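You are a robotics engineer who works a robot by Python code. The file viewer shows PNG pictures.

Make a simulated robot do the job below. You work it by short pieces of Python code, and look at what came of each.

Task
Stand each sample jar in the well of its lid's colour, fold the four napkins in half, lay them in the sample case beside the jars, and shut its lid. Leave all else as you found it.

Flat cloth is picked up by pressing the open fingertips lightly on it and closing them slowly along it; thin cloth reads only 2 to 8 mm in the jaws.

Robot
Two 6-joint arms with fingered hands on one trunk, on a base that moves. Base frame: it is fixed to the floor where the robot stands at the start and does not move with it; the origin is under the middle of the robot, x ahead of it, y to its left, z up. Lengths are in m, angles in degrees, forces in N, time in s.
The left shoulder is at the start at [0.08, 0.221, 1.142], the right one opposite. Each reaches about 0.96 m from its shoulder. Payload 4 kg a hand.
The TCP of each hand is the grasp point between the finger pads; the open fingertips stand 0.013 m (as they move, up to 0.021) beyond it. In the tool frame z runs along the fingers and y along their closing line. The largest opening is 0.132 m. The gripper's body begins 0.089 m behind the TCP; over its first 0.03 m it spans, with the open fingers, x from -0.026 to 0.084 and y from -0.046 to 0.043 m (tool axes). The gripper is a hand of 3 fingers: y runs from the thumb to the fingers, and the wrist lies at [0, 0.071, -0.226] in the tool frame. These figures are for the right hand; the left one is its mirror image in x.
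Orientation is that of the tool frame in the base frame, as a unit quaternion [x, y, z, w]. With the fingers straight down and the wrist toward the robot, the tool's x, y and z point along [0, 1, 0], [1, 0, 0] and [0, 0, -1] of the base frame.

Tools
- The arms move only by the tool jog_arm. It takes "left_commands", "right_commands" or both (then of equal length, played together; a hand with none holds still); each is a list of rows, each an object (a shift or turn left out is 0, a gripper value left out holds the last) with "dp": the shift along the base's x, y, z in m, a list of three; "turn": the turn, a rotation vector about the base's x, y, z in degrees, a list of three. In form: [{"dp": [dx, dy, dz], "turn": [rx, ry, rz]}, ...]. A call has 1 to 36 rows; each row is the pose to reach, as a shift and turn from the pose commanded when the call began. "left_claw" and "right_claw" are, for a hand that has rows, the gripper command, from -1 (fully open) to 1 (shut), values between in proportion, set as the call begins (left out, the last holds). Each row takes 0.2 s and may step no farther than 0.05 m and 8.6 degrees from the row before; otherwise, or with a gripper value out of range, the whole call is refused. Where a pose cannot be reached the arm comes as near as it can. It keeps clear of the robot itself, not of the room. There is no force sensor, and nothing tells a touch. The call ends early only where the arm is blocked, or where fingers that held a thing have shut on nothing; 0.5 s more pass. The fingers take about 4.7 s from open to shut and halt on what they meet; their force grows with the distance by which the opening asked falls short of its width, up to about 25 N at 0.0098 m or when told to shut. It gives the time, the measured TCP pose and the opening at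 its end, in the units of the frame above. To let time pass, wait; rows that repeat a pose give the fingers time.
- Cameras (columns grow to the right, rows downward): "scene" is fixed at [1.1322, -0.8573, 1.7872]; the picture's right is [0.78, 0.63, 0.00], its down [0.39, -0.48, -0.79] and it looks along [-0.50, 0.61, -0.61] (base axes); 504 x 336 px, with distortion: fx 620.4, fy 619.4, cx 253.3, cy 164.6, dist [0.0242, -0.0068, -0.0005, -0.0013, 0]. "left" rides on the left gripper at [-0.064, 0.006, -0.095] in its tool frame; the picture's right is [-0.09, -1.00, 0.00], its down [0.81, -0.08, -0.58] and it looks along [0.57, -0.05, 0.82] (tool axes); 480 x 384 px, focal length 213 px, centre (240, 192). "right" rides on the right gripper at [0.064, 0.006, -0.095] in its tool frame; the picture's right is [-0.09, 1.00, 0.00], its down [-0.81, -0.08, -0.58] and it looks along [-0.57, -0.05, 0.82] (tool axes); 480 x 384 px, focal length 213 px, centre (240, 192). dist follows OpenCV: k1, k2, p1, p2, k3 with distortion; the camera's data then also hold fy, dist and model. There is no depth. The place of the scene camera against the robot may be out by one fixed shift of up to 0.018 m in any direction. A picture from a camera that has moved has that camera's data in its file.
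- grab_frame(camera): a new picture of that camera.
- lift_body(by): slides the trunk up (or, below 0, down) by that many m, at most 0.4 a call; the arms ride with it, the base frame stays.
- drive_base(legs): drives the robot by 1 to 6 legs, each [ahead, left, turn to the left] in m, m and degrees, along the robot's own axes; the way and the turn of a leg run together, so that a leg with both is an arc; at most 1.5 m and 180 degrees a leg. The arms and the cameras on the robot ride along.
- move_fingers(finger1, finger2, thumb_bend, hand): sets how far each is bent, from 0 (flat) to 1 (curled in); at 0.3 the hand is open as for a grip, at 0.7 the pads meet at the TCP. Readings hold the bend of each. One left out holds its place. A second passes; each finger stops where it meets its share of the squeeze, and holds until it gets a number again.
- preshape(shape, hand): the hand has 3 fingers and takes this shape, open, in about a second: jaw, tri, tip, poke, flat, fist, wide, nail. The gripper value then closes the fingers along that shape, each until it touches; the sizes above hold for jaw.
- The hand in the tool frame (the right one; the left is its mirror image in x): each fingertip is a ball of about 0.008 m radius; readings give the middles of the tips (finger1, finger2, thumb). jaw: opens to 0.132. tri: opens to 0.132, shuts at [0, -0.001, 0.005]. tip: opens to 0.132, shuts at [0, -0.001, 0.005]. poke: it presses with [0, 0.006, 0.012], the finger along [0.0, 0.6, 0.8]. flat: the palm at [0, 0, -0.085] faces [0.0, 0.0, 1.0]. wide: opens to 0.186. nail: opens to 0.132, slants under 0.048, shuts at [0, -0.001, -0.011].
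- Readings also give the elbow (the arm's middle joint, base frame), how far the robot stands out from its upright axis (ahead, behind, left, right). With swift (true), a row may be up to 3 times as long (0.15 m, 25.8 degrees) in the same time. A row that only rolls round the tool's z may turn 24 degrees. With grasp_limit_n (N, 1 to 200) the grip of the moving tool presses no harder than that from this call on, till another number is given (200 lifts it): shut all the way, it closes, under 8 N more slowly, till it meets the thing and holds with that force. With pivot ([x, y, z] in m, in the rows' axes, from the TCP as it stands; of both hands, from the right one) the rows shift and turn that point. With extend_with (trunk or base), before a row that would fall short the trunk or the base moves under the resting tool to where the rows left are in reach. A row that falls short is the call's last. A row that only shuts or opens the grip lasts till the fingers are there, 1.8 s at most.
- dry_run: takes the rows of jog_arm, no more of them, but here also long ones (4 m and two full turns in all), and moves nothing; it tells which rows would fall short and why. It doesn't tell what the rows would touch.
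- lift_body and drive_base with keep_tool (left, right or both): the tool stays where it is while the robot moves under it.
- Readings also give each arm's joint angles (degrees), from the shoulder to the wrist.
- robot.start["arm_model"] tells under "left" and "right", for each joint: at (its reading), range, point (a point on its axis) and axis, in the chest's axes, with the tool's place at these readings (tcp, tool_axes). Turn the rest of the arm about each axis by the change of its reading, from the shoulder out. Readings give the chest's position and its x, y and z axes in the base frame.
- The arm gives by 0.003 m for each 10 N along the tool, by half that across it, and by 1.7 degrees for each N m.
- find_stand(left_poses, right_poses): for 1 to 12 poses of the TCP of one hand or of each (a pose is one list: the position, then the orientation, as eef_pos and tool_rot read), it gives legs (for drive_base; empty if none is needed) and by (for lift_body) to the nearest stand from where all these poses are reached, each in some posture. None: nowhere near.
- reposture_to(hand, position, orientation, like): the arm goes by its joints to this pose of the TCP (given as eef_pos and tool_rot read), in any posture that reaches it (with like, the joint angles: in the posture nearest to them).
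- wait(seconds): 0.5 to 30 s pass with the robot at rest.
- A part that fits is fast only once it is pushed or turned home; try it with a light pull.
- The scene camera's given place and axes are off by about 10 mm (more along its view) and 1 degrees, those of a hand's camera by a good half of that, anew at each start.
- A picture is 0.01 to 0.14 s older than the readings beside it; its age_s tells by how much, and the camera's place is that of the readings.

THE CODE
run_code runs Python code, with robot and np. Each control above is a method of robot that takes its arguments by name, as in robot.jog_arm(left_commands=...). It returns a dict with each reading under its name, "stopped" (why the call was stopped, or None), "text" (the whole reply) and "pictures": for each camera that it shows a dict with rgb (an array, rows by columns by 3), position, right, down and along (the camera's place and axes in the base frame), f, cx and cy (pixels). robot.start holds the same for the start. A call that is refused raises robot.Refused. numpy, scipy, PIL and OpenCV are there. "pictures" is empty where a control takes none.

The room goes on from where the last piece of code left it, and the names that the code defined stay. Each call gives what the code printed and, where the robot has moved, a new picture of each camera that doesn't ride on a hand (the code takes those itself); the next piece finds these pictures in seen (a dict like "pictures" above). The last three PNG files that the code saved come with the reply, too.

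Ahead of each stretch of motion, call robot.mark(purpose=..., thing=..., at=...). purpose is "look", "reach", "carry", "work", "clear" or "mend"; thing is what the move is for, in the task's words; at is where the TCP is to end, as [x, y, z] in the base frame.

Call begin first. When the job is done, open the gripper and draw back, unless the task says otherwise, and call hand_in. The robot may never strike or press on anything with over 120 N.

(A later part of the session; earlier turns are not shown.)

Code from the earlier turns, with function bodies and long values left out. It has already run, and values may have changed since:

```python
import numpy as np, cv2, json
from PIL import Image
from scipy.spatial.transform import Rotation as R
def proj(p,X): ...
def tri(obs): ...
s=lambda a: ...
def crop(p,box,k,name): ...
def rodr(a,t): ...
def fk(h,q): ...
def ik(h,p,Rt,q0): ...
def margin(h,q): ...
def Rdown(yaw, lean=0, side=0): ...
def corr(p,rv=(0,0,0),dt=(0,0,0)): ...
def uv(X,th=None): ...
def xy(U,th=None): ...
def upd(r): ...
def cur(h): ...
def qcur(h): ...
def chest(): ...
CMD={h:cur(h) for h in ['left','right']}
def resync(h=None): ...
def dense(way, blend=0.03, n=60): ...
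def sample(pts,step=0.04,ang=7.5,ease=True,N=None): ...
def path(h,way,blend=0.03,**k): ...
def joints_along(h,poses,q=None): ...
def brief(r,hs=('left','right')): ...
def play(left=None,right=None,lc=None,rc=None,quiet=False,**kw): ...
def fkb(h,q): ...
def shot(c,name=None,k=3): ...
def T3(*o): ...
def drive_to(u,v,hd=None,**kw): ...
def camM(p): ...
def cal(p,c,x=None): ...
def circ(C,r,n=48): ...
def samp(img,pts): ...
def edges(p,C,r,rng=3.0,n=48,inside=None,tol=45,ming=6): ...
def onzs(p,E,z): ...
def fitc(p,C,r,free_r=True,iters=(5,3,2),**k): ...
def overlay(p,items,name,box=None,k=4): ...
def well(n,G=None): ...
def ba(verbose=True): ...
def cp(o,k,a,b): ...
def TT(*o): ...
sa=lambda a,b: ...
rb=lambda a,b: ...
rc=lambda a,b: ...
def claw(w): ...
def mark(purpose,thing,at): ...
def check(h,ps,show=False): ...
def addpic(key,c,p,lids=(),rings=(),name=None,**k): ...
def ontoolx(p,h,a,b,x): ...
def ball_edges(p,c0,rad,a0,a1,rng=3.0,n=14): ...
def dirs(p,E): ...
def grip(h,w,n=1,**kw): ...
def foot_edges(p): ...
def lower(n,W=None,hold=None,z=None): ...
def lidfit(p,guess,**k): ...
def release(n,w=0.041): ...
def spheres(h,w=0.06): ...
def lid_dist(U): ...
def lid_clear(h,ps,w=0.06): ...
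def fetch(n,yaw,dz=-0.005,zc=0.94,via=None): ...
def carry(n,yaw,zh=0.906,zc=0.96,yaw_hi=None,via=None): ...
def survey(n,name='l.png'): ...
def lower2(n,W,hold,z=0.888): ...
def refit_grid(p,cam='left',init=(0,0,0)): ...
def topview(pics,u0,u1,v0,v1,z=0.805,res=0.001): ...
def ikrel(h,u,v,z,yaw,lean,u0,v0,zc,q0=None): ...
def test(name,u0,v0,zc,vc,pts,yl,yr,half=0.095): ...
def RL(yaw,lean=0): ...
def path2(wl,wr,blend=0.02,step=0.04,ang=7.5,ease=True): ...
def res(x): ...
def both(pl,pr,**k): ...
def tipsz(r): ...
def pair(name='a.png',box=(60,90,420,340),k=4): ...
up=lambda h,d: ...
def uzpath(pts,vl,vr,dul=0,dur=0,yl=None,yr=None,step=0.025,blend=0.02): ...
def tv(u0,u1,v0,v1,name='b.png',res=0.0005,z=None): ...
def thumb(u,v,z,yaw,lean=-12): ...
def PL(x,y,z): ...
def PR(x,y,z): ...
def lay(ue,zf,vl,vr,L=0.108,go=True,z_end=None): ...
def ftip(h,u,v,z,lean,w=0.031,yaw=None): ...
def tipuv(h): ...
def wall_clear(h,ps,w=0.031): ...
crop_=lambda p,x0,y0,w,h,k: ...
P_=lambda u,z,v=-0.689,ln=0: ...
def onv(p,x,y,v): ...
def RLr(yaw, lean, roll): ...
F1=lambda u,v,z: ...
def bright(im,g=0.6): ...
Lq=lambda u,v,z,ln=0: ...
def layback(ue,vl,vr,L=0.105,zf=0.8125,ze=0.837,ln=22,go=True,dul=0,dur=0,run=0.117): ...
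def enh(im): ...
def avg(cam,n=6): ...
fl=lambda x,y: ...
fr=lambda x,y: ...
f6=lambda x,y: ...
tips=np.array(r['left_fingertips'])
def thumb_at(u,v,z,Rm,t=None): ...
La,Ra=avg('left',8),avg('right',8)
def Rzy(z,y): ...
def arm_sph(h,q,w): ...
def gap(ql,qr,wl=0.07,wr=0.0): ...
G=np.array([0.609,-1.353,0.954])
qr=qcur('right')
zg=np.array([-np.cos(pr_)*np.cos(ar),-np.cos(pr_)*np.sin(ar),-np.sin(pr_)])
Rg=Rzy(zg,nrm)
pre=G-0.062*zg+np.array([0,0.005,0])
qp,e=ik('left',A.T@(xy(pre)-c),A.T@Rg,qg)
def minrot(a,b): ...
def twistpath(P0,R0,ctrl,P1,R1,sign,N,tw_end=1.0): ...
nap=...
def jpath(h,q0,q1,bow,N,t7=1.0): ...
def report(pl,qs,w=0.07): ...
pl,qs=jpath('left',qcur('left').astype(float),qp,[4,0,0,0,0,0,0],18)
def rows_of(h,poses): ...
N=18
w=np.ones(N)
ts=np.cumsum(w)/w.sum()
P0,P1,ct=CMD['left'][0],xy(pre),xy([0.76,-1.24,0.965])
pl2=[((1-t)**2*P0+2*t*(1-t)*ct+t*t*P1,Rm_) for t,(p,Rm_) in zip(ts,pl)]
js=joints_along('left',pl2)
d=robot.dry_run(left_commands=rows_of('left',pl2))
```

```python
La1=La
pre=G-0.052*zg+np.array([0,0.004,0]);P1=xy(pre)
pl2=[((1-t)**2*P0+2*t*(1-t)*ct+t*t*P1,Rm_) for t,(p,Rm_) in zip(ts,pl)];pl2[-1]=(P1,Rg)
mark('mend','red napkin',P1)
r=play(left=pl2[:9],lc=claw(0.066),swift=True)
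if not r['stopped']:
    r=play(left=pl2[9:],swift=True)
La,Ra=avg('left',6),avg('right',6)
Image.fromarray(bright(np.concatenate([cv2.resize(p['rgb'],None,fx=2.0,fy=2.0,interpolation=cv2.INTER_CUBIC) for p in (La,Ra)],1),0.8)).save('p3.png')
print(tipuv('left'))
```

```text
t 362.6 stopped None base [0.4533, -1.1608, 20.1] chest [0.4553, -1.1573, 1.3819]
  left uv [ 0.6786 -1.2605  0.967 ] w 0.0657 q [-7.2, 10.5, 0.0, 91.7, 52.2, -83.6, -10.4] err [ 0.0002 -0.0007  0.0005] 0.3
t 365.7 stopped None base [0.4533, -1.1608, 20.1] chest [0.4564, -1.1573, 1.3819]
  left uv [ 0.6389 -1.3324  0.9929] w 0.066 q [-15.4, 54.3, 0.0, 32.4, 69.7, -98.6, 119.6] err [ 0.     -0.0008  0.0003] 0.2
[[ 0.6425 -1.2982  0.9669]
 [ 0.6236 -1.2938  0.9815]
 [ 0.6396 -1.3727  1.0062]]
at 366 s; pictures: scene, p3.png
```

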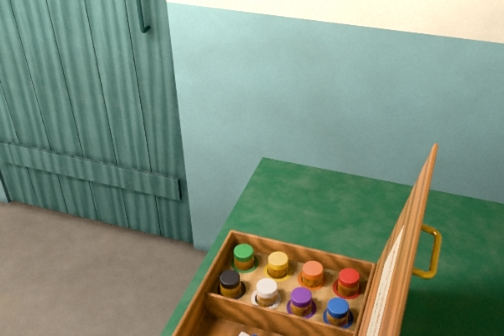

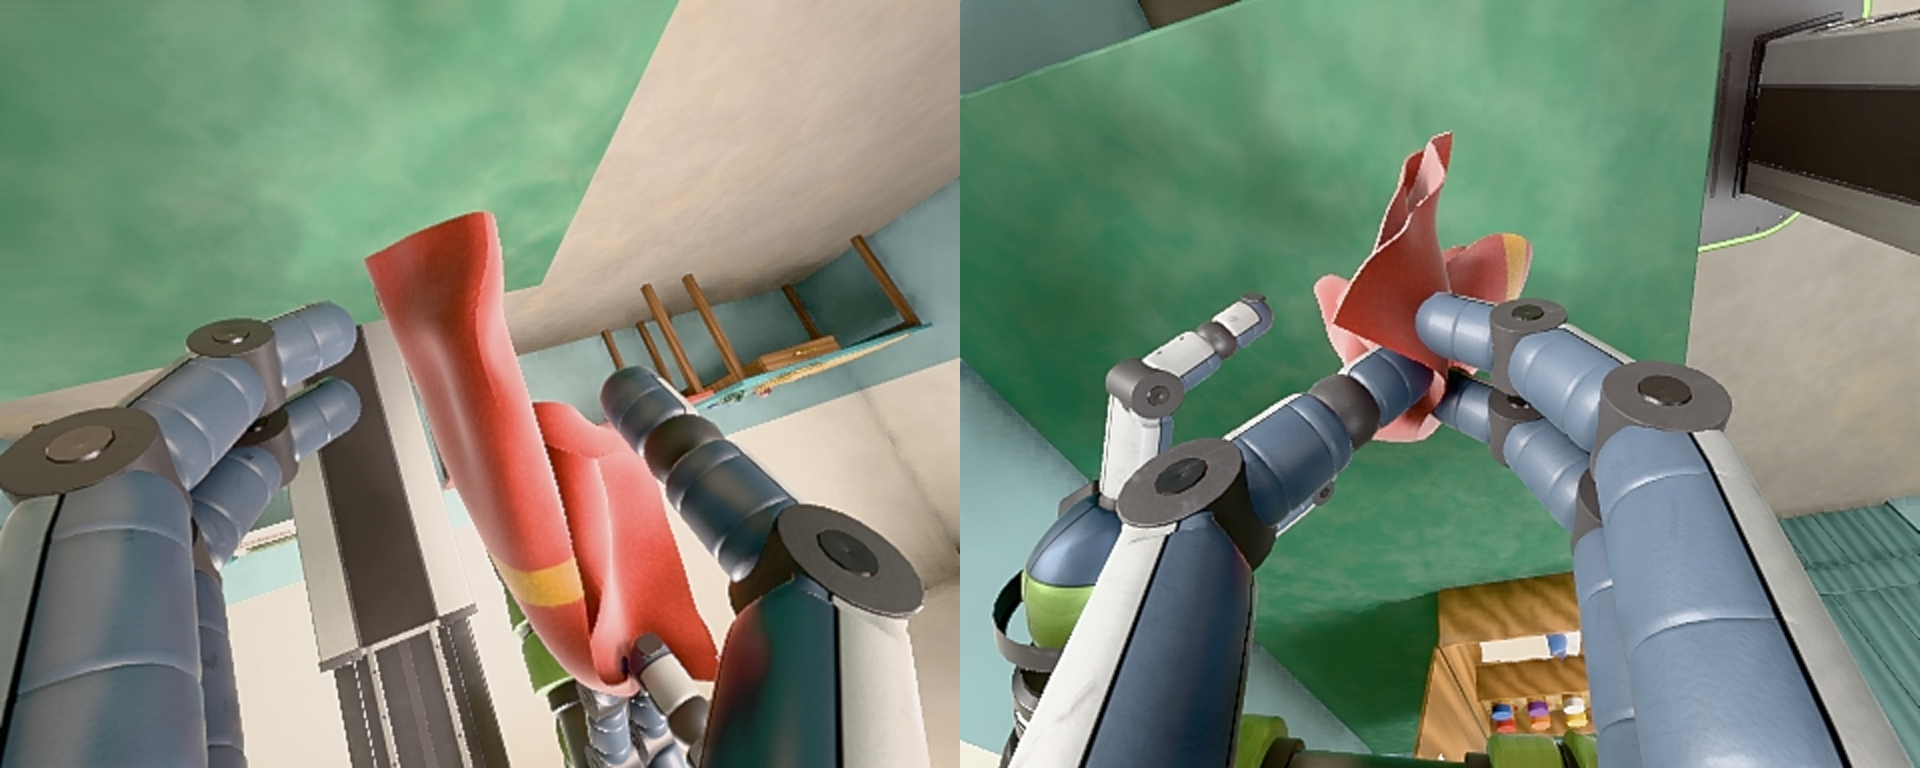

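```python
A1,B1,R1=cal(La1,'left'),cal(La,'left'),cal(Ra,'right')
print('corner',TT((A1,(234.5,146)),(B1,(183,129))))
for px in ((243,106),(247,109),(238,106)):print('end',px,TT((A1,(303.5,205)),(B1,px)),TT((R1,(179.5,141)),(B1,px)))
print('stripe lower edge',TT((A1,(253,310)),(B1,(272,285))))
im=bright(crop_(La,160,85,170,270,5),0.7).copy()
def dot(X,col,rad=6):
    x,y=proj(B1,np.array([xy(X)]))[0];cv2.circle(im,(int((x-160+0.5)*5),int((y-85+0.5)*5)),rad,col,2)
dot(G,(0,0,255))
for t in tips:pass
Image.fromarray(im).save('p4.png')
```

```text
corner (array([ 0.5468, -1.3177,  0.882 ]), array([0.0023, 0.0023]))
end (243, 106) (array([ 0.6344, -1.3536,  0.9336]), array([0.0004, 0.0004])) (array([ 0.6313, -1.3556,  0.9312]), array([0.0006, 0.0006]))
end (247, 109) (array([ 0.6343, -1.3555,  0.9346]), array([0.0018, 0.0018])) (array([ 0.6306, -1.3571,  0.9339]), array([0., 0.]))
end (238, 106) (array([ 0.6338, -1.3507,  0.9332]), array([0.0003, 0.0003])) (array([ 0.6313, -1.3538,  0.9298]), array([0.0021, 0.0021]))
stripe lower edge (array([ 0.5844, -1.3449,  1.0497]), array([0.0018, 0.0018]))
at 366 s; pictures: p4.png
```

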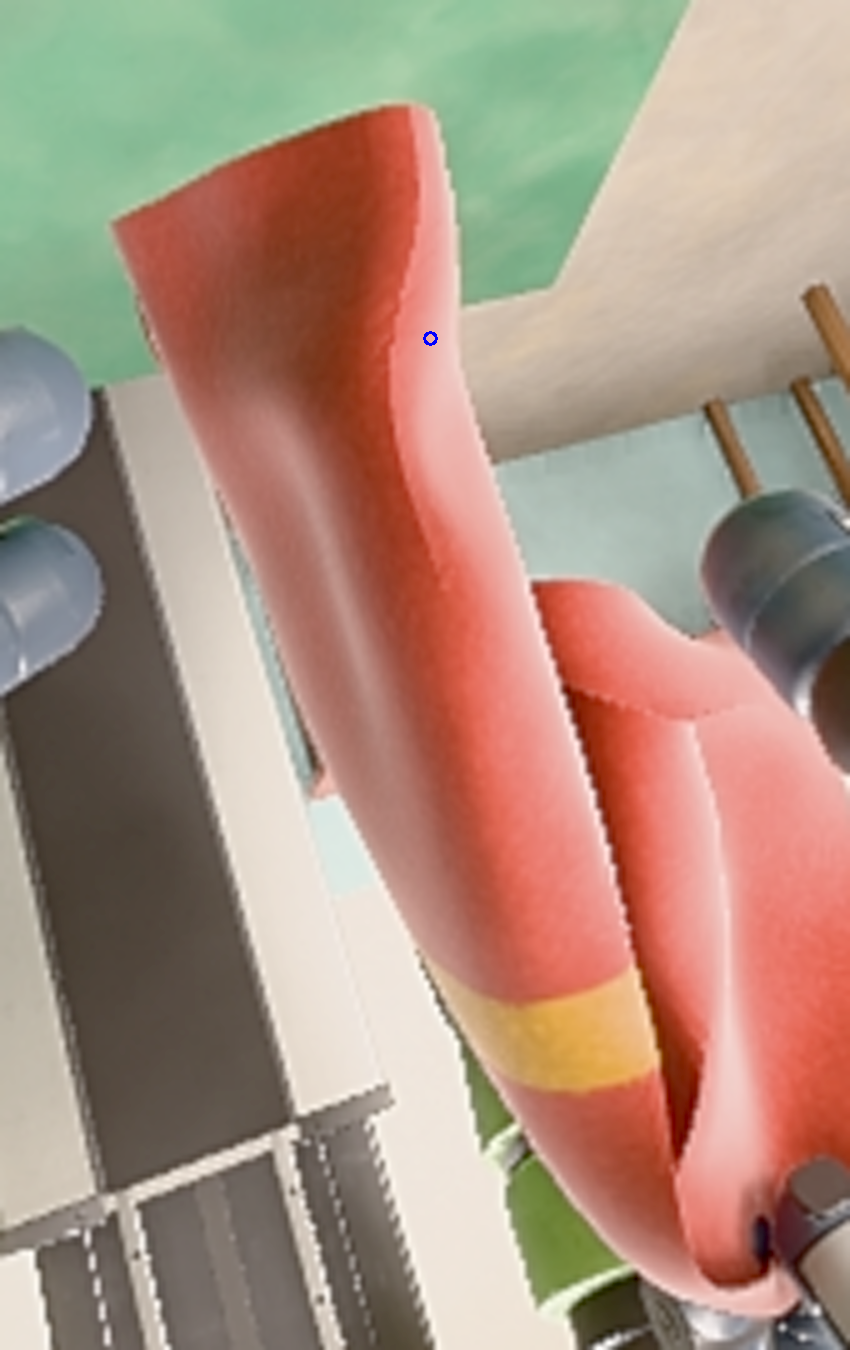

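```python
E=np.array([0.633,-1.354,0.933]);fup=np.array([0.5844,-1.3449,1.0497])-E;fup/=np.linalg.norm(fup)
e_=np.array([0.547,-1.322,0.882])-E;e_-=fup*(e_@fup);e_/=np.linalg.norm(e_);nrm=np.cross(e_,fup);print(fup,e_,nrm)
PR0=uv(CMD['right'][0])
c,A=chest();qr=qcur('right');ql=qcur('left')
for PR,dy in ((PR0,0),(np.array([0.50,-1.38,1.08]),0),(np.array([0.52,-1.27,1.085]),14),(np.array([0.50,-1.25,1.08]),18)):
    Z=R.from_euler('z',dy,degrees=True).as_matrix()
    q2,e2=ik('right',A.T@(xy(PR)-c),A.T@RL(172+dy,0),qr);print(PR,np.round(q2),round(e2,4))
    Gp=PR+Z@(E+0.030*fup+0.014*e_-PR0)
    for sk in (15,25):
        for off in (0,10,20):
            z=np.cos(np.radians(off))*(np.cos(np.radians(sk))*e_-np.sin(np.radians(sk))*fup)-np.sin(np.radians(off))*nrm
            Rm_=Rzy(Z@z,Z@nrm)
            q,e=ik('left',A.T@(xy(Gp)-c),A.T@Rm_,ql);qq,ee=ik('left',A.T@(xy(Gp-0.04*Z@z)-c),A.T@Rm_,q)
            print('   skew',sk,'off',off,np.round(q),'e %.4f gap %.3f | pre'%(e,gap(q,q2)),np.round(qq),round(ee,4))
```

```text
[-0.3835  0.0718  0.9208] [-0.8673  0.3148 -0.3857] [0.3175 0.9465 0.0584]
[ 0.55 -1.38  1.1 ] [ -14.   21.    0.  130.  -16. -112. -168.] 0.0
   skew 15 off 0 [ -25.   65.    0.   12.   46. -103.  118.] e 0.0569 gap 0.054 | pre [ -25.   67.    0.   12.   46. -102.  118.] 0.0718
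   skew 15 off 10 [ -23.   64.    0.   12.   53. -100.  119.] e 0.0483 gap 0.068 | pre [ -22.   66.    0.   12.   53. -100.  120.] 0.0621
   skew 15 off 20 [-20.  62.   0.  12.  61. -98. 120.] e 0.0391 gap 0.083 | pre [-19.  65.   0.  12.  61. -98. 121.] 0.0517
   skew 25 off 0 [ -26.   65.    0.   12.   43. -101.  113.] e 0.0329 gap 0.047 | pre [ -26.   68.    0.   12.   43. -101.  114.] 0.044
   skew 25 off 10 [-23.  64.   0.  12.  51. -99. 113.] e 0.0260 gap 0.067 | pre [-23.  67.   0.  12.  51. -99. 114.] 0.036
   skew 25 off 20 [-20.  63.   0.  12.  60. -98. 113.] e 0.0191 gap 0.081 | pre [-19.  65.   0.  12.  59. -98. 114.] 0.0281
[ 0.5  -1.38  1.08] [ -16.   13.    0.  138.  -17. -113. -167.] 0.0
   skew 15 off 0 [ -27.   62.    0.   12.   47. -104.  119.] e 0.0338 gap 0.056 | pre [ -27.   65.    0.   12.   47. -103.  120.] 0.0475
   skew 15 off 10 [ -24.   60.    0.   12.   54. -102.  120.] e 0.0251 gap 0.084 | pre [ -24.   63.    0.   12.   54. -102.  120.] 0.0376
   skew 15 off 20 [ -22.   59.    0.   12.   62. -100.  120.] e 0.0162 gap 0.100 | pre [ -20.   61.    0.   12.   61. -100.  121.] 0.0274
   skew 25 off 0 [ -28.   62.    0.   12.   44. -102.  114.] e 0.0099 gap 0.049 | pre [ -28.   65.    0.   12.   44. -102.  116.] 0.0198
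   skew 25 off 10 [ -25.   61.    0.   12.   52. -100.  114.] e 0.0029 gap 0.077 | pre [ -24.   64.    0.   12.   52. -101.  115.] 0.0115
   skew 25 off 20 [ -22.   52.    0.   27.   61. -102.  120.] e 0.0000 gap 0.096 | pre [ -21.   62.    0.   12.   60. -100.  115.] 0.0037
[ 0.52  -1.27   1.085] [ -29.   20.    0.  128.  -16. -110. -167.] 0.0
   skew 15 off 0 [ -14.   55.    0.   21.   49. -112.  125.] e 0.0000 gap 0.060 | pre [ -14.   63.    0.   12.   48. -109.  122.] 0.0116
   skew 15 off 10 [ -11.   47.    0.   35.   58. -112.  131.] e 0.0000 gap 0.092 | pre [ -10.   61.    0.   12.   55. -107.  122.] 0.0019
   skew 15 off 20 [  -8.   42.    0.   44.   66. -109.  135.] e 0.0000 gap 0.113 | pre [  -7.   50.    0.   33.   65. -109.  132.] 0.0
   skew 25 off 0 [ -15.   43.    0.   49.   49. -115.  130.] e 0.0027 gap 0.062 | pre [ -15.   50.    0.   41.   49. -115.  129.] 0.0007
   skew 25 off 10 [ -11.   39.    0.   54.   58. -113.  132.] e 0.0000 gap 0.089 | pre [ -11.   45.    0.   49.   58. -113.  132.] 0.0
   skew 25 off 20 [  -8.   36.    0.   59.   65. -109.  134.] e 0.0000 gap 0.096 | pre [  -7.   41.    0.   54.   65. -110.  134.] 0.0
[ 0.5  -1.25  1.08] [ -33.   18.    0.  129.  -16. -109. -167.] 0.0
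   skew 15 off 0 [ -12.   45.    0.   39.   53. -115.  133.] e 0.0116 gap 0.069 | pre [ -11.   52.    0.   31.   52. -115.  131.] 0.0027
   skew 15 off 10 [  -8.   38.    0.   52.   61. -114.  139.] e 0.0000 gap 0.101 | pre [  -7.   45.    0.   44.   60. -114.  137.] 0.0
   skew 15 off 20 [  -5.   33.    0.   58.   68. -110.  141.] e 0.0000 gap 0.113 | pre [  -4.   39.    0.   51.   68. -111.  140.] 0.0
   skew 25 off 0 [ -12.   36.    0.   61.   52. -115.  135.] e 0.0129 gap 0.068 | pre [ -12.   42.    0.   54.   52. -115.  135.] 0.0156
   skew 25 off 10 [  -9.   32.    0.   66.   59. -114.  137.] e 0.0000 gap 0.089 | pre [  -8.   37.    0.   62.   60. -115.  138.] 0.0005
   skew 25 off 20 [  -5.   29.    0.   69.   66. -109.  138.] e 0.0000 gap 0.096 | pre [  -4.   34.    0.   66.   67. -111.  139.] 0.0
at 366 s; pictures: none, as the robot has not moved
```

```python
PR=np.array([0.515,-1.265,1.083]);dy=15;Z=R.from_euler('z',dy,degrees=True).as_matrix()
sk,off=np.radians(18),np.radians(12)
z=np.cos(off)*(np.cos(sk)*e_-np.sin(sk)*fup)-np.sin(off)*nrm
zg=Z@z;Rg=Rzy(zg,Z@nrm);G=PR+Z@(E+0.030*fup+0.014*e_-PR0);pre=G-0.040*zg
pl,pr=path2([(xy(pre),Rg)],[(xy(PR),RL(172+dy,0))],step=0.016,ang=4)
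e1,_=check('left',pl);e2,_=check('right',pr)
print(min(gap(a[0],b[0]) for a,b in zip(joints_along('left',pl),joints_along('right',pr))))
d=robot.dry_run(left_commands=rows_of('left',pl),right_commands=rows_of('right',pr));print(d['text'][:400])
if 'fall short' not in d['text']:
    mark('mend','red napkin',xy(pre))
    r=both(pl,pr)
    La,Ra=avg('left',6),avg('right',6)
    Image.fromarray(bright(np.concatenate([cv2.resize(p['rgb'],None,fx=2.0,fy=2.0,interpolation=cv2.INTER_CUBIC) for p in (La,Ra)],1),0.8)).save('p5.png')
```

```text
left rows 10 ik err 0.0000 margin 3 last q [  -9.   49.    0.   38.   60. -112.  132.] elbow zmin 1.162
right rows 10 ik err 0.0000 margin 3 last q [ -30.   19.    0.  128.  -16. -109. -167.] elbow zmin 1.040
0.09551288078097254
every row is in reach
left fingertips at the last pose, as now bent (base frame): [[0.951, -0.909, 0.949], [0.937, -0.914, 0.967], [0.98, -0.985, 0.965]]
right fingertips at the last pose, as now bent (base frame): [[0.908, -1.035, 1.079], [0.898, -1.014, 1.078], [0.915, -1.019, 1.08]]
t 368.3 stopped None base [0.4533, -1.1608, 20.1] chest [0.456, -1.1568, 1.3819]
  left uv [ 0.5934 -1.2134  0.9649] w 0.066 q [-9.0, 47.4, 0.0, 40.9, 60.2, -112.6, 133.5] err [-0.0004 -0.0003  0.0007] 0.1
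  right uv [ 0.5154 -1.2666  1.0826] w 0.0 q [-29.7, 18.9, 0.0, 129.2, -15.6, -109.7, -167.2] err [ 0.0009 -0.0014 -0.0004] 0.2
at 369 s; pictures: scene, p5.png
```

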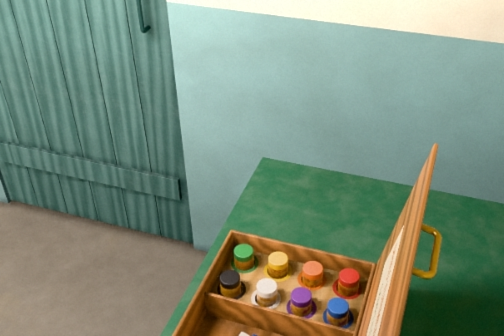

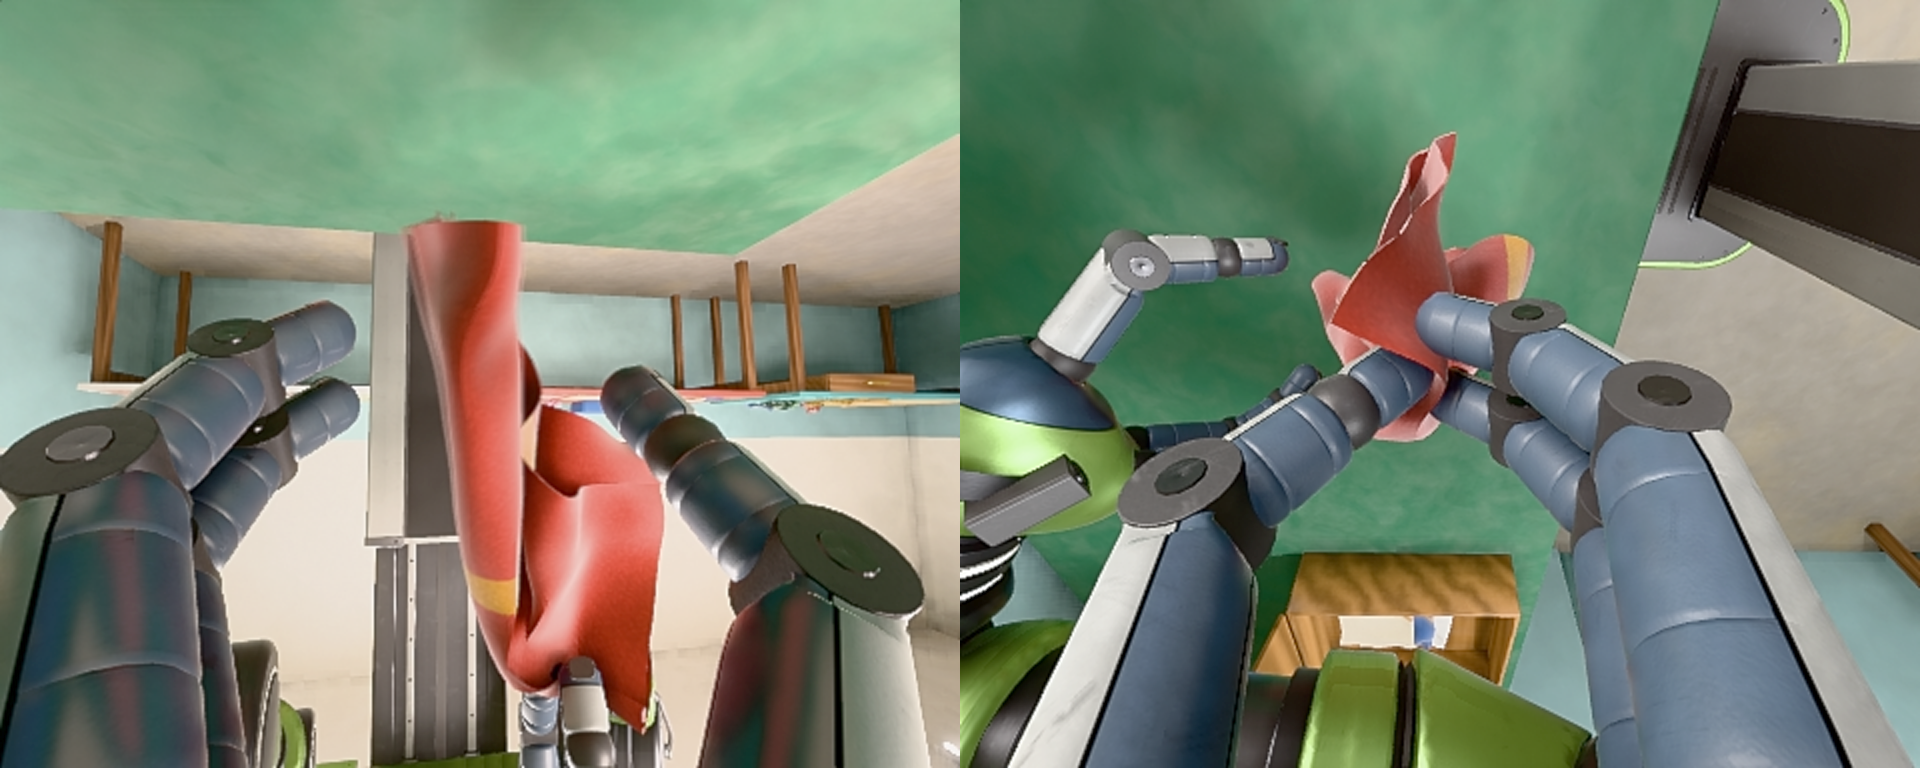

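```python
La,Ra=avg('left',6),avg('right',6)
B2,R2=cal(La,'left'),cal(Ra,'right')
print('pred E',PR+Z@(E-PR0),'G',G)
print('end',TT((R2,(179,138.5)),(B2,(256,111))))
im=bright(crop_(La,180,90,170,290,5),0.7).copy()
for X,col in ((G,(0,0,255)),(PR+Z@(E-PR0),(0,255,0))):
    x,y=proj(B2,np.array([xy(X)]))[0];cv2.circle(im,(int((x-180+0.5)*5),int((y-90+0.5)*5)),6,col,2)
Image.fromarray(im).save('p6.png')
```

```text
pred E [ 0.5884 -1.2184  0.916 ] G [ 0.5639 -1.2182  0.9382]
end (array([ 0.5868, -1.224 ,  0.9144]), array([0.0003, 0.0003]))
at 369 s; pictures: p6.png
```

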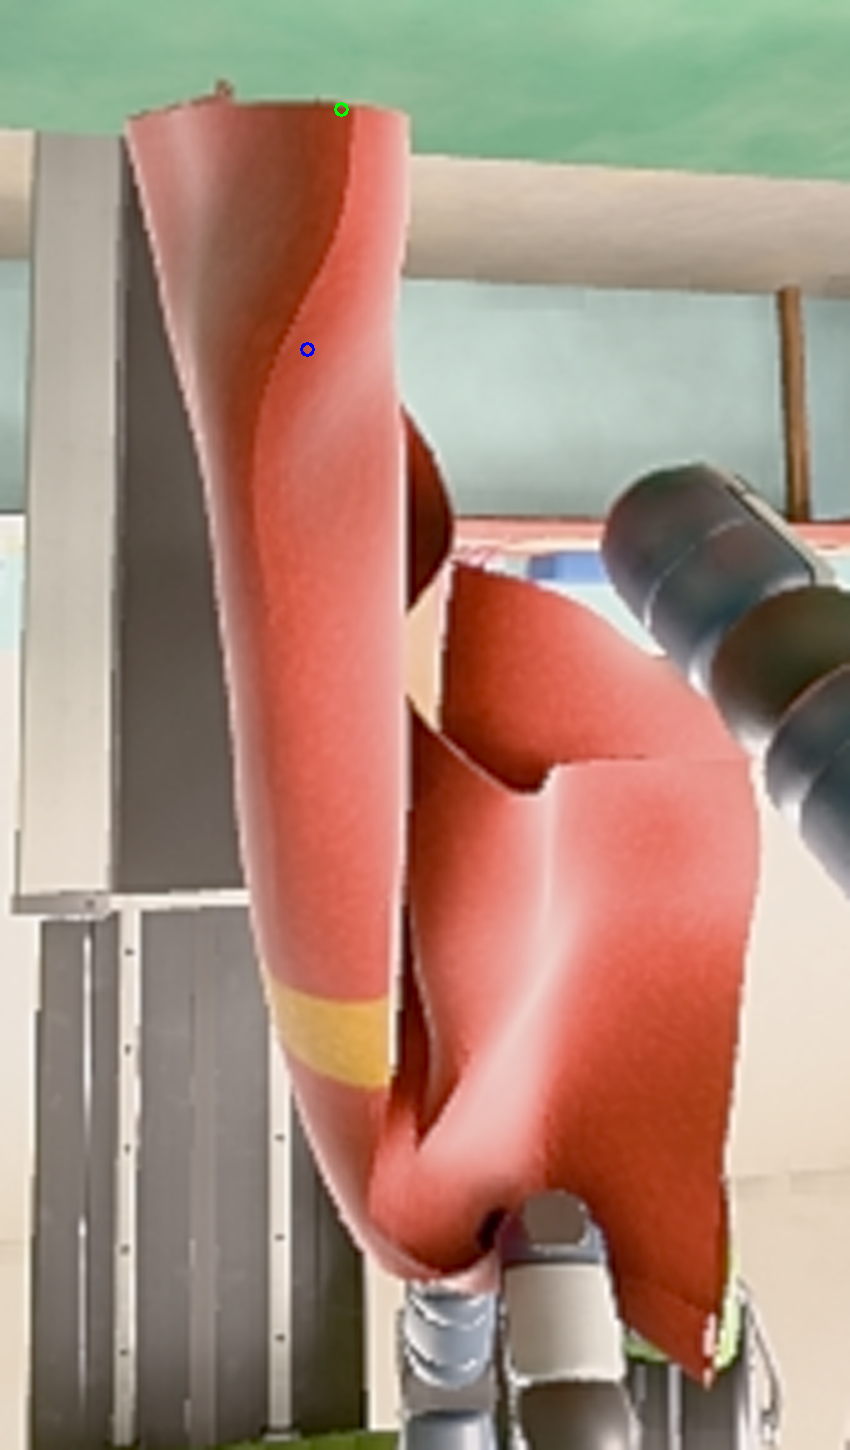

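```python
G2=G+np.array([-0.001,-0.003,0.0])
mark('mend','red napkin',xy(G2))
pl=path('left',[(xy(G2),Rg)],step=0.014);check('left',pl)
r=play(left=pl,lc=claw(0.044))
La,Ra=avg('left',4),avg('right',4)
Image.fromarray(bright(np.concatenate([crop_(La,130,60,230,250,4),crop_(Ra,90,40,230,250,4)],1),0.8)).save('p7.png')
```

```text
left rows 5 ik err 0.0000 margin 3 last q [ -10.   41.    0.   48.   61. -112.  135.] elbow zmin 1.125
t 371.1 stopped None base [0.4533, -1.1608, 20.1] chest [0.4558, -1.1568, 1.3819]
  left uv [ 0.5622 -1.2219  0.9393] w 0.0443 q [-10.3, 40.2, 0.0, 49.8, 61.0, -112.4, 135.7] err [-0.0005 -0.001   0.0011] 0.1
at 371 s; pictures: scene, p7.png
```

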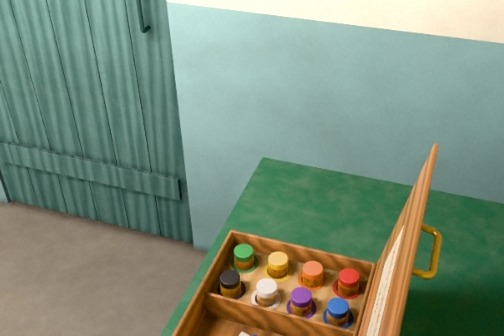

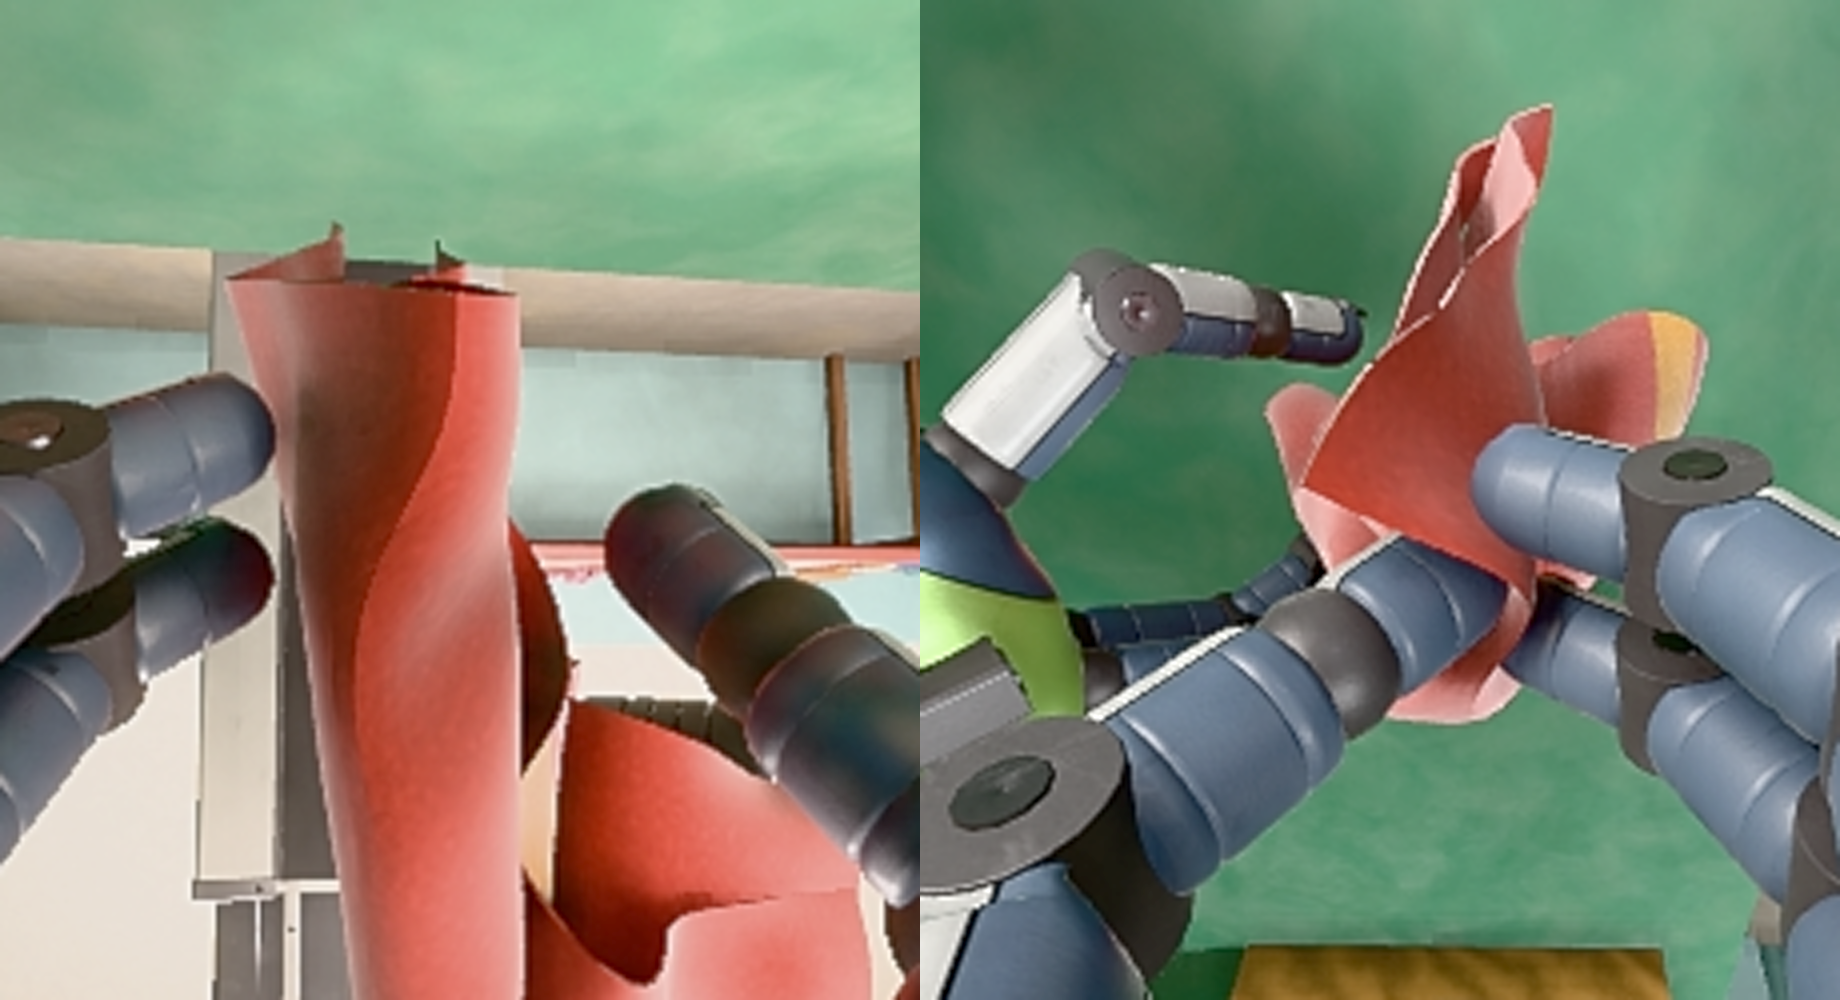

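```python
p1=(CMD['left'][0]-0.004*Rg[:,2],Rg)
r=play(left=[p1]*8,lc=1,grasp_limit_n=20)
tipsz(r)
La,Ra=avg('left',4),avg('right',4)
Image.fromarray(bright(np.concatenate([crop_(La,130,60,230,250,4),crop_(Ra,90,40,230,250,4)],1),0.8)).save('p8.png')
```

```text
t 373.3 stopped None base [0.4533, -1.1608, 20.1] chest [0.4558, -1.1568, 1.3819]
  left uv [ 0.5658 -1.2214  0.9414] w 0.0 q [-10.2, 41.1, 0.0, 48.6, 60.9, -112.3, 135.4] err [ 0.0002 -0.0007  0.0006] 0.1
   left cmd z 0.9408 meas z 0.9414 w 0.0 bend [0.71, 0.71, 0.7] tips [[-0.0126, 0.0049, 0.0061], [0.012, 0.005, 0.0067], [0.0, -0.0078, 0.0047]]
   right cmd z 1.0830 meas z 1.0826 w 0.0 bend [0.71, 0.71, 0.72] tips [[0.0114, 0.0062, 0.004], [-0.0119, 0.0056, 0.005], [0.0001, -0.0072, 0.0032]]
at 374 s; pictures: scene, p8.png
```

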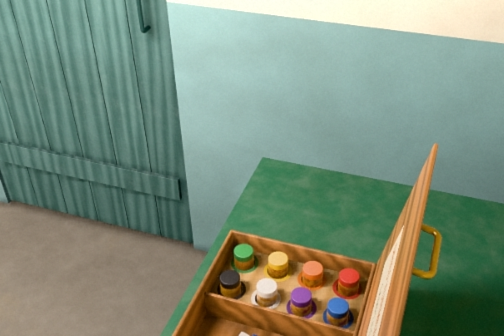

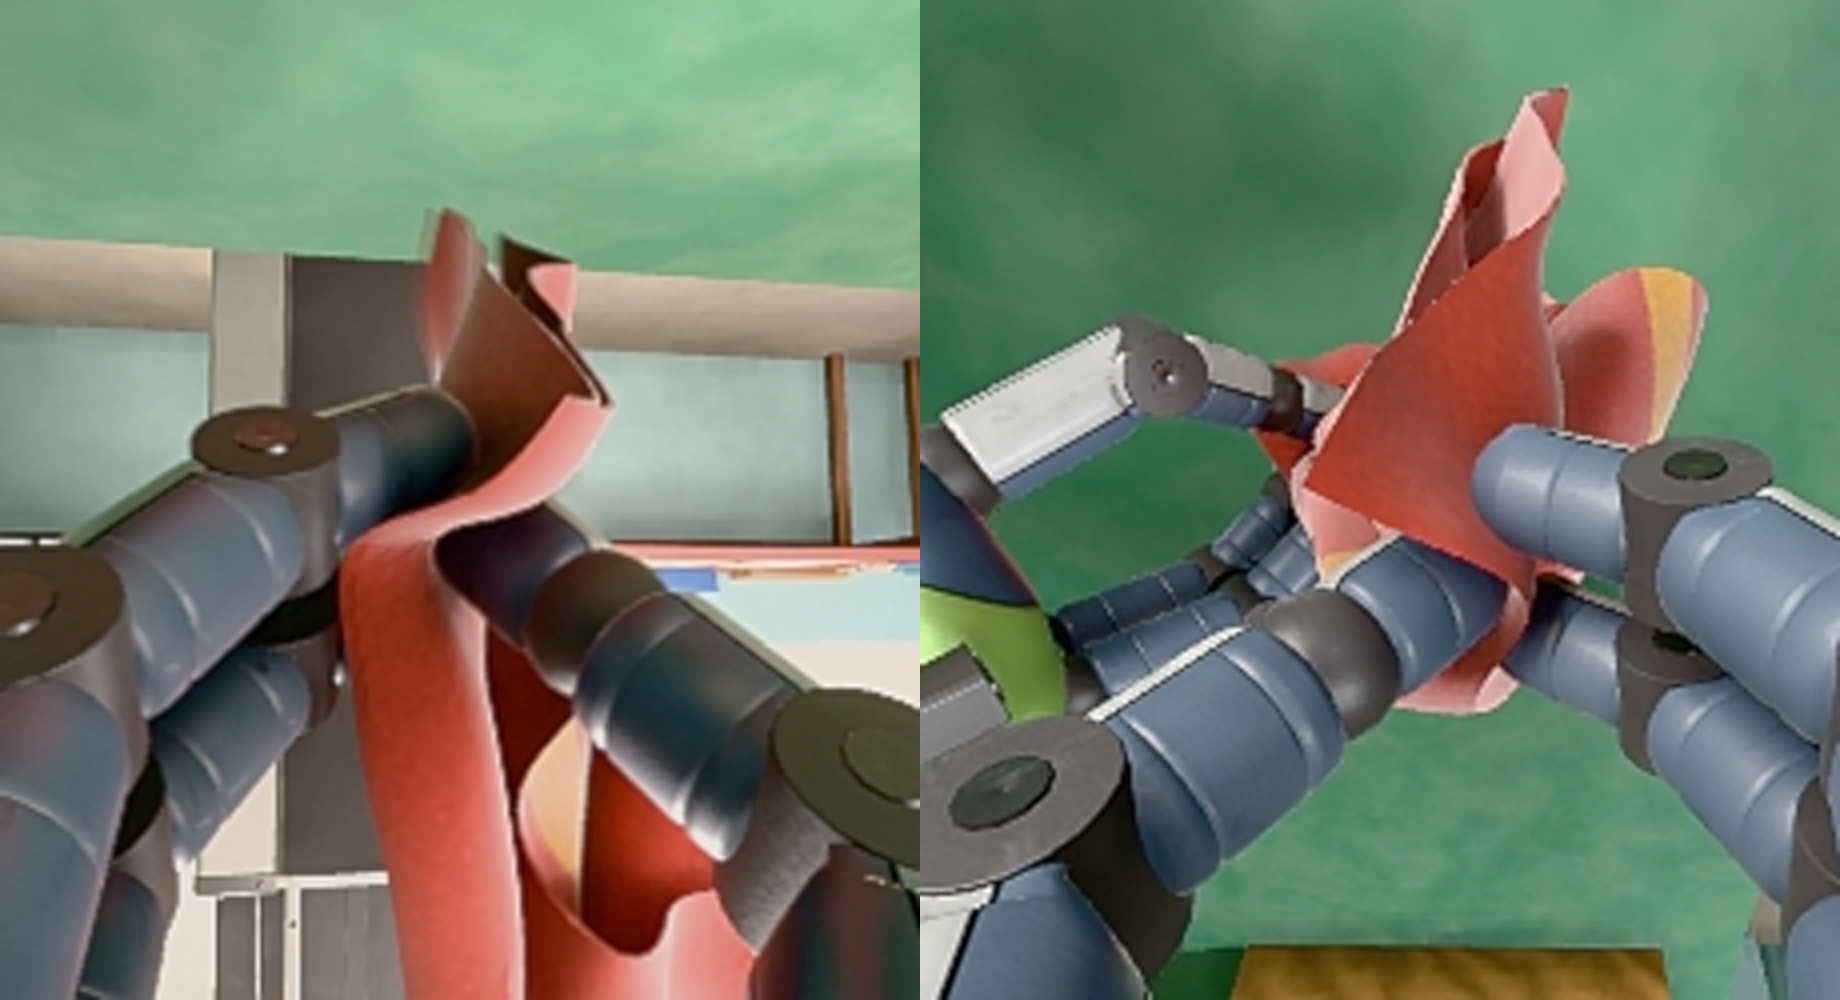

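```python
PL0,RL0=CMD['left'];PRs,RRs=CMD['right']
rel0=PL0-PRs;PRe=xy([0.535,-1.085,1.04]);rel1=xy([0,0.160,0]);RLe=RL(179,0);RRe=RL(181,0)
N=18;w=np.ones(N);w[0]=0.5;w[-1]=0.3;w[-2]=0.65;ts=np.cumsum(w)/w.sum()
sw=minrot(rel0/np.linalg.norm(rel0),rel1/np.linalg.norm(rel1)).as_rotvec()
rl=R.from_matrix(RLe@RL0.T).as_rotvec();rr_=R.from_matrix(RRe@RRs.T).as_rotvec();print(np.degrees(np.linalg.norm(rl)))
pl=[];pr=[]
for t in ts:
    p=PRs+t*(PRe-PRs);L_=(1-t)*np.linalg.norm(rel0)+t*np.linalg.norm(rel1)-0.004*np.sin(np.pi*t)
    pr.append((p,R.from_rotvec(t*rr_).as_matrix()@RRs))
    pl.append((p+R.from_rotvec(t*sw).apply(rel0/np.linalg.norm(rel0))*L_,R.from_rotvec(t*rl).as_matrix()@RL0))
jl,jr=joints_along('left',pl),joints_along('right',pr)
for a,b,p in list(zip(jl,jr,pl))[::2]+[(jl[-1],jr[-1],pl[-1])]: print(np.round(uv(p[0]),3),np.round(a[0]),'%.4f'%a[1],np.round(b[0]),'%.4f gap %.3f'%(b[1],gap(a[0],b[0],0,0)))
print(lid_clear('left',pl,0),wall_clear('left',pl,0))
d=robot.dry_run(left_commands=rows_of('left',pl),right_commands=rows_of('right',pr));print(d['text'][:400])
```

```text
96.36677154295167
[ 0.566 -1.209  0.942] [  -9.   39.    0.   52.   60. -112.  137.] 0.0000 [ -30.   19.    0.  128.  -16. -109. -166.] 0.0000 gap 0.101
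[ 0.565 -1.166  0.946] [  -4.   32.    0.   69.   57. -112.  145.] 0.0000 [ -33.   20.    0.  125.  -18. -108. -164.] 0.0000 gap 0.098
[ 0.562 -1.124  0.954] [   1.   27.    0.   81.   52. -111.  150.] 0.0000 [ -36.   21.    0.  122.  -20. -106. -161.] 0.0000 gap 0.098
[ 0.559 -1.084  0.964] [   5.   23.    0.   92.   47. -110.  154.] 0.0000 [ -38.   22.    0.  119.  -22. -105. -159.] 0.0000 gap 0.101
[ 0.556 -1.046  0.976] [   8.   20.    0.  102.   41. -109.  158.] 0.0000 [ -40.   24.    0.  115.  -23. -104. -156.] 0.0000 gap 0.103
[ 0.551 -1.011  0.99 ] [  11.   17.    0.  110.   35. -107.  161.] 0.0000 [ -42.   25.    0.  112.  -25. -103. -153.] 0.0000 gap 0.106
[ 0.546 -0.979  1.006] [  14.   15.    0.  117.   28. -106.  164.] 0.0000 [ -44.   27.    0.  108.  -26. -101. -151.] 0.0000 gap 0.100
[ 0.541 -0.95   1.022] [  15.   13.    0.  124.   20. -104.  167.] 0.0000 [ -46.   28.    0.  104.  -27. -100. -148.] 0.0000 gap 0.073
[ 0.536 -0.929  1.037] [  15.   12.    0.  128.   12. -102.  169.] 0.0000 [ -47.   30.    0.  100.  -28.  -99. -146.] 0.0000 gap 0.047
[ 0.535 -0.925  1.04 ] [  15.   12.    0.  129.   11. -102.  169.] 0.0000 [ -47.   30.    0.   99.  -28.  -99. -145.] 0.0000 gap 0.042
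0.19443622784186715 {'back': np.float64(0.2361), 'front': np.float64(0.2386), 'right': np.float64(0.2014), 'div': np.float64(0.4529), 'jars': np.float64(0.457)}
every row is in reach
left fingertips at the last pose, as now bent (base frame): [[0.806, -0.684, 1.035], [0.813, -0.707, 1.034], [0.82, -0.692, 1.036]]
right fingertips at the last pose, as now bent (base frame): [[0.866, -0.859, 1.036], [0.857, -0.836, 1.035], [0.874, -0.843, 1.037]]
at 374 s; pictures: scene
```

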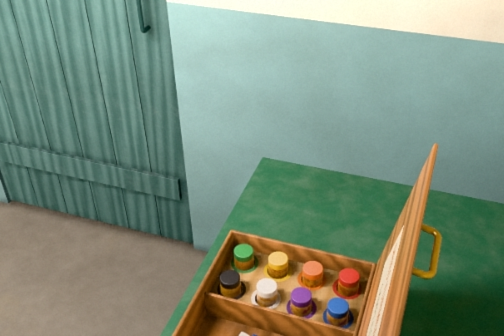

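```python
mark('carry','red napkin',pl[-1][0])
r=both(pl,pr)
La,Ra=avg('left',6),avg('right',6)
Image.fromarray(bright(np.concatenate([crop_(La,130,20,230,340,4),crop_(Ra,130,20,230,340,4)],1),0.8)).save('p9.png')
```

```text
t 378.6 stopped None base [0.4533, -1.1608, 20.1] chest [0.4545, -1.1558, 1.3819]
  left uv [ 0.5352 -0.9262  1.0401] w 0.0 q [14.9, 12.1, 0.0, 129.4, 10.9, -102.5, 169.7] err [ 0.0006 -0.001   0.0001] 0.3
  right uv [ 0.5358 -1.0868  1.0394] w 0.0 q [-47.0, 29.6, 0.0, 100.5, -28.1, -98.7, -145.7] err [ 0.0013 -0.0014 -0.0006] 0.2
at 379 s; pictures: scene, p9.png
```

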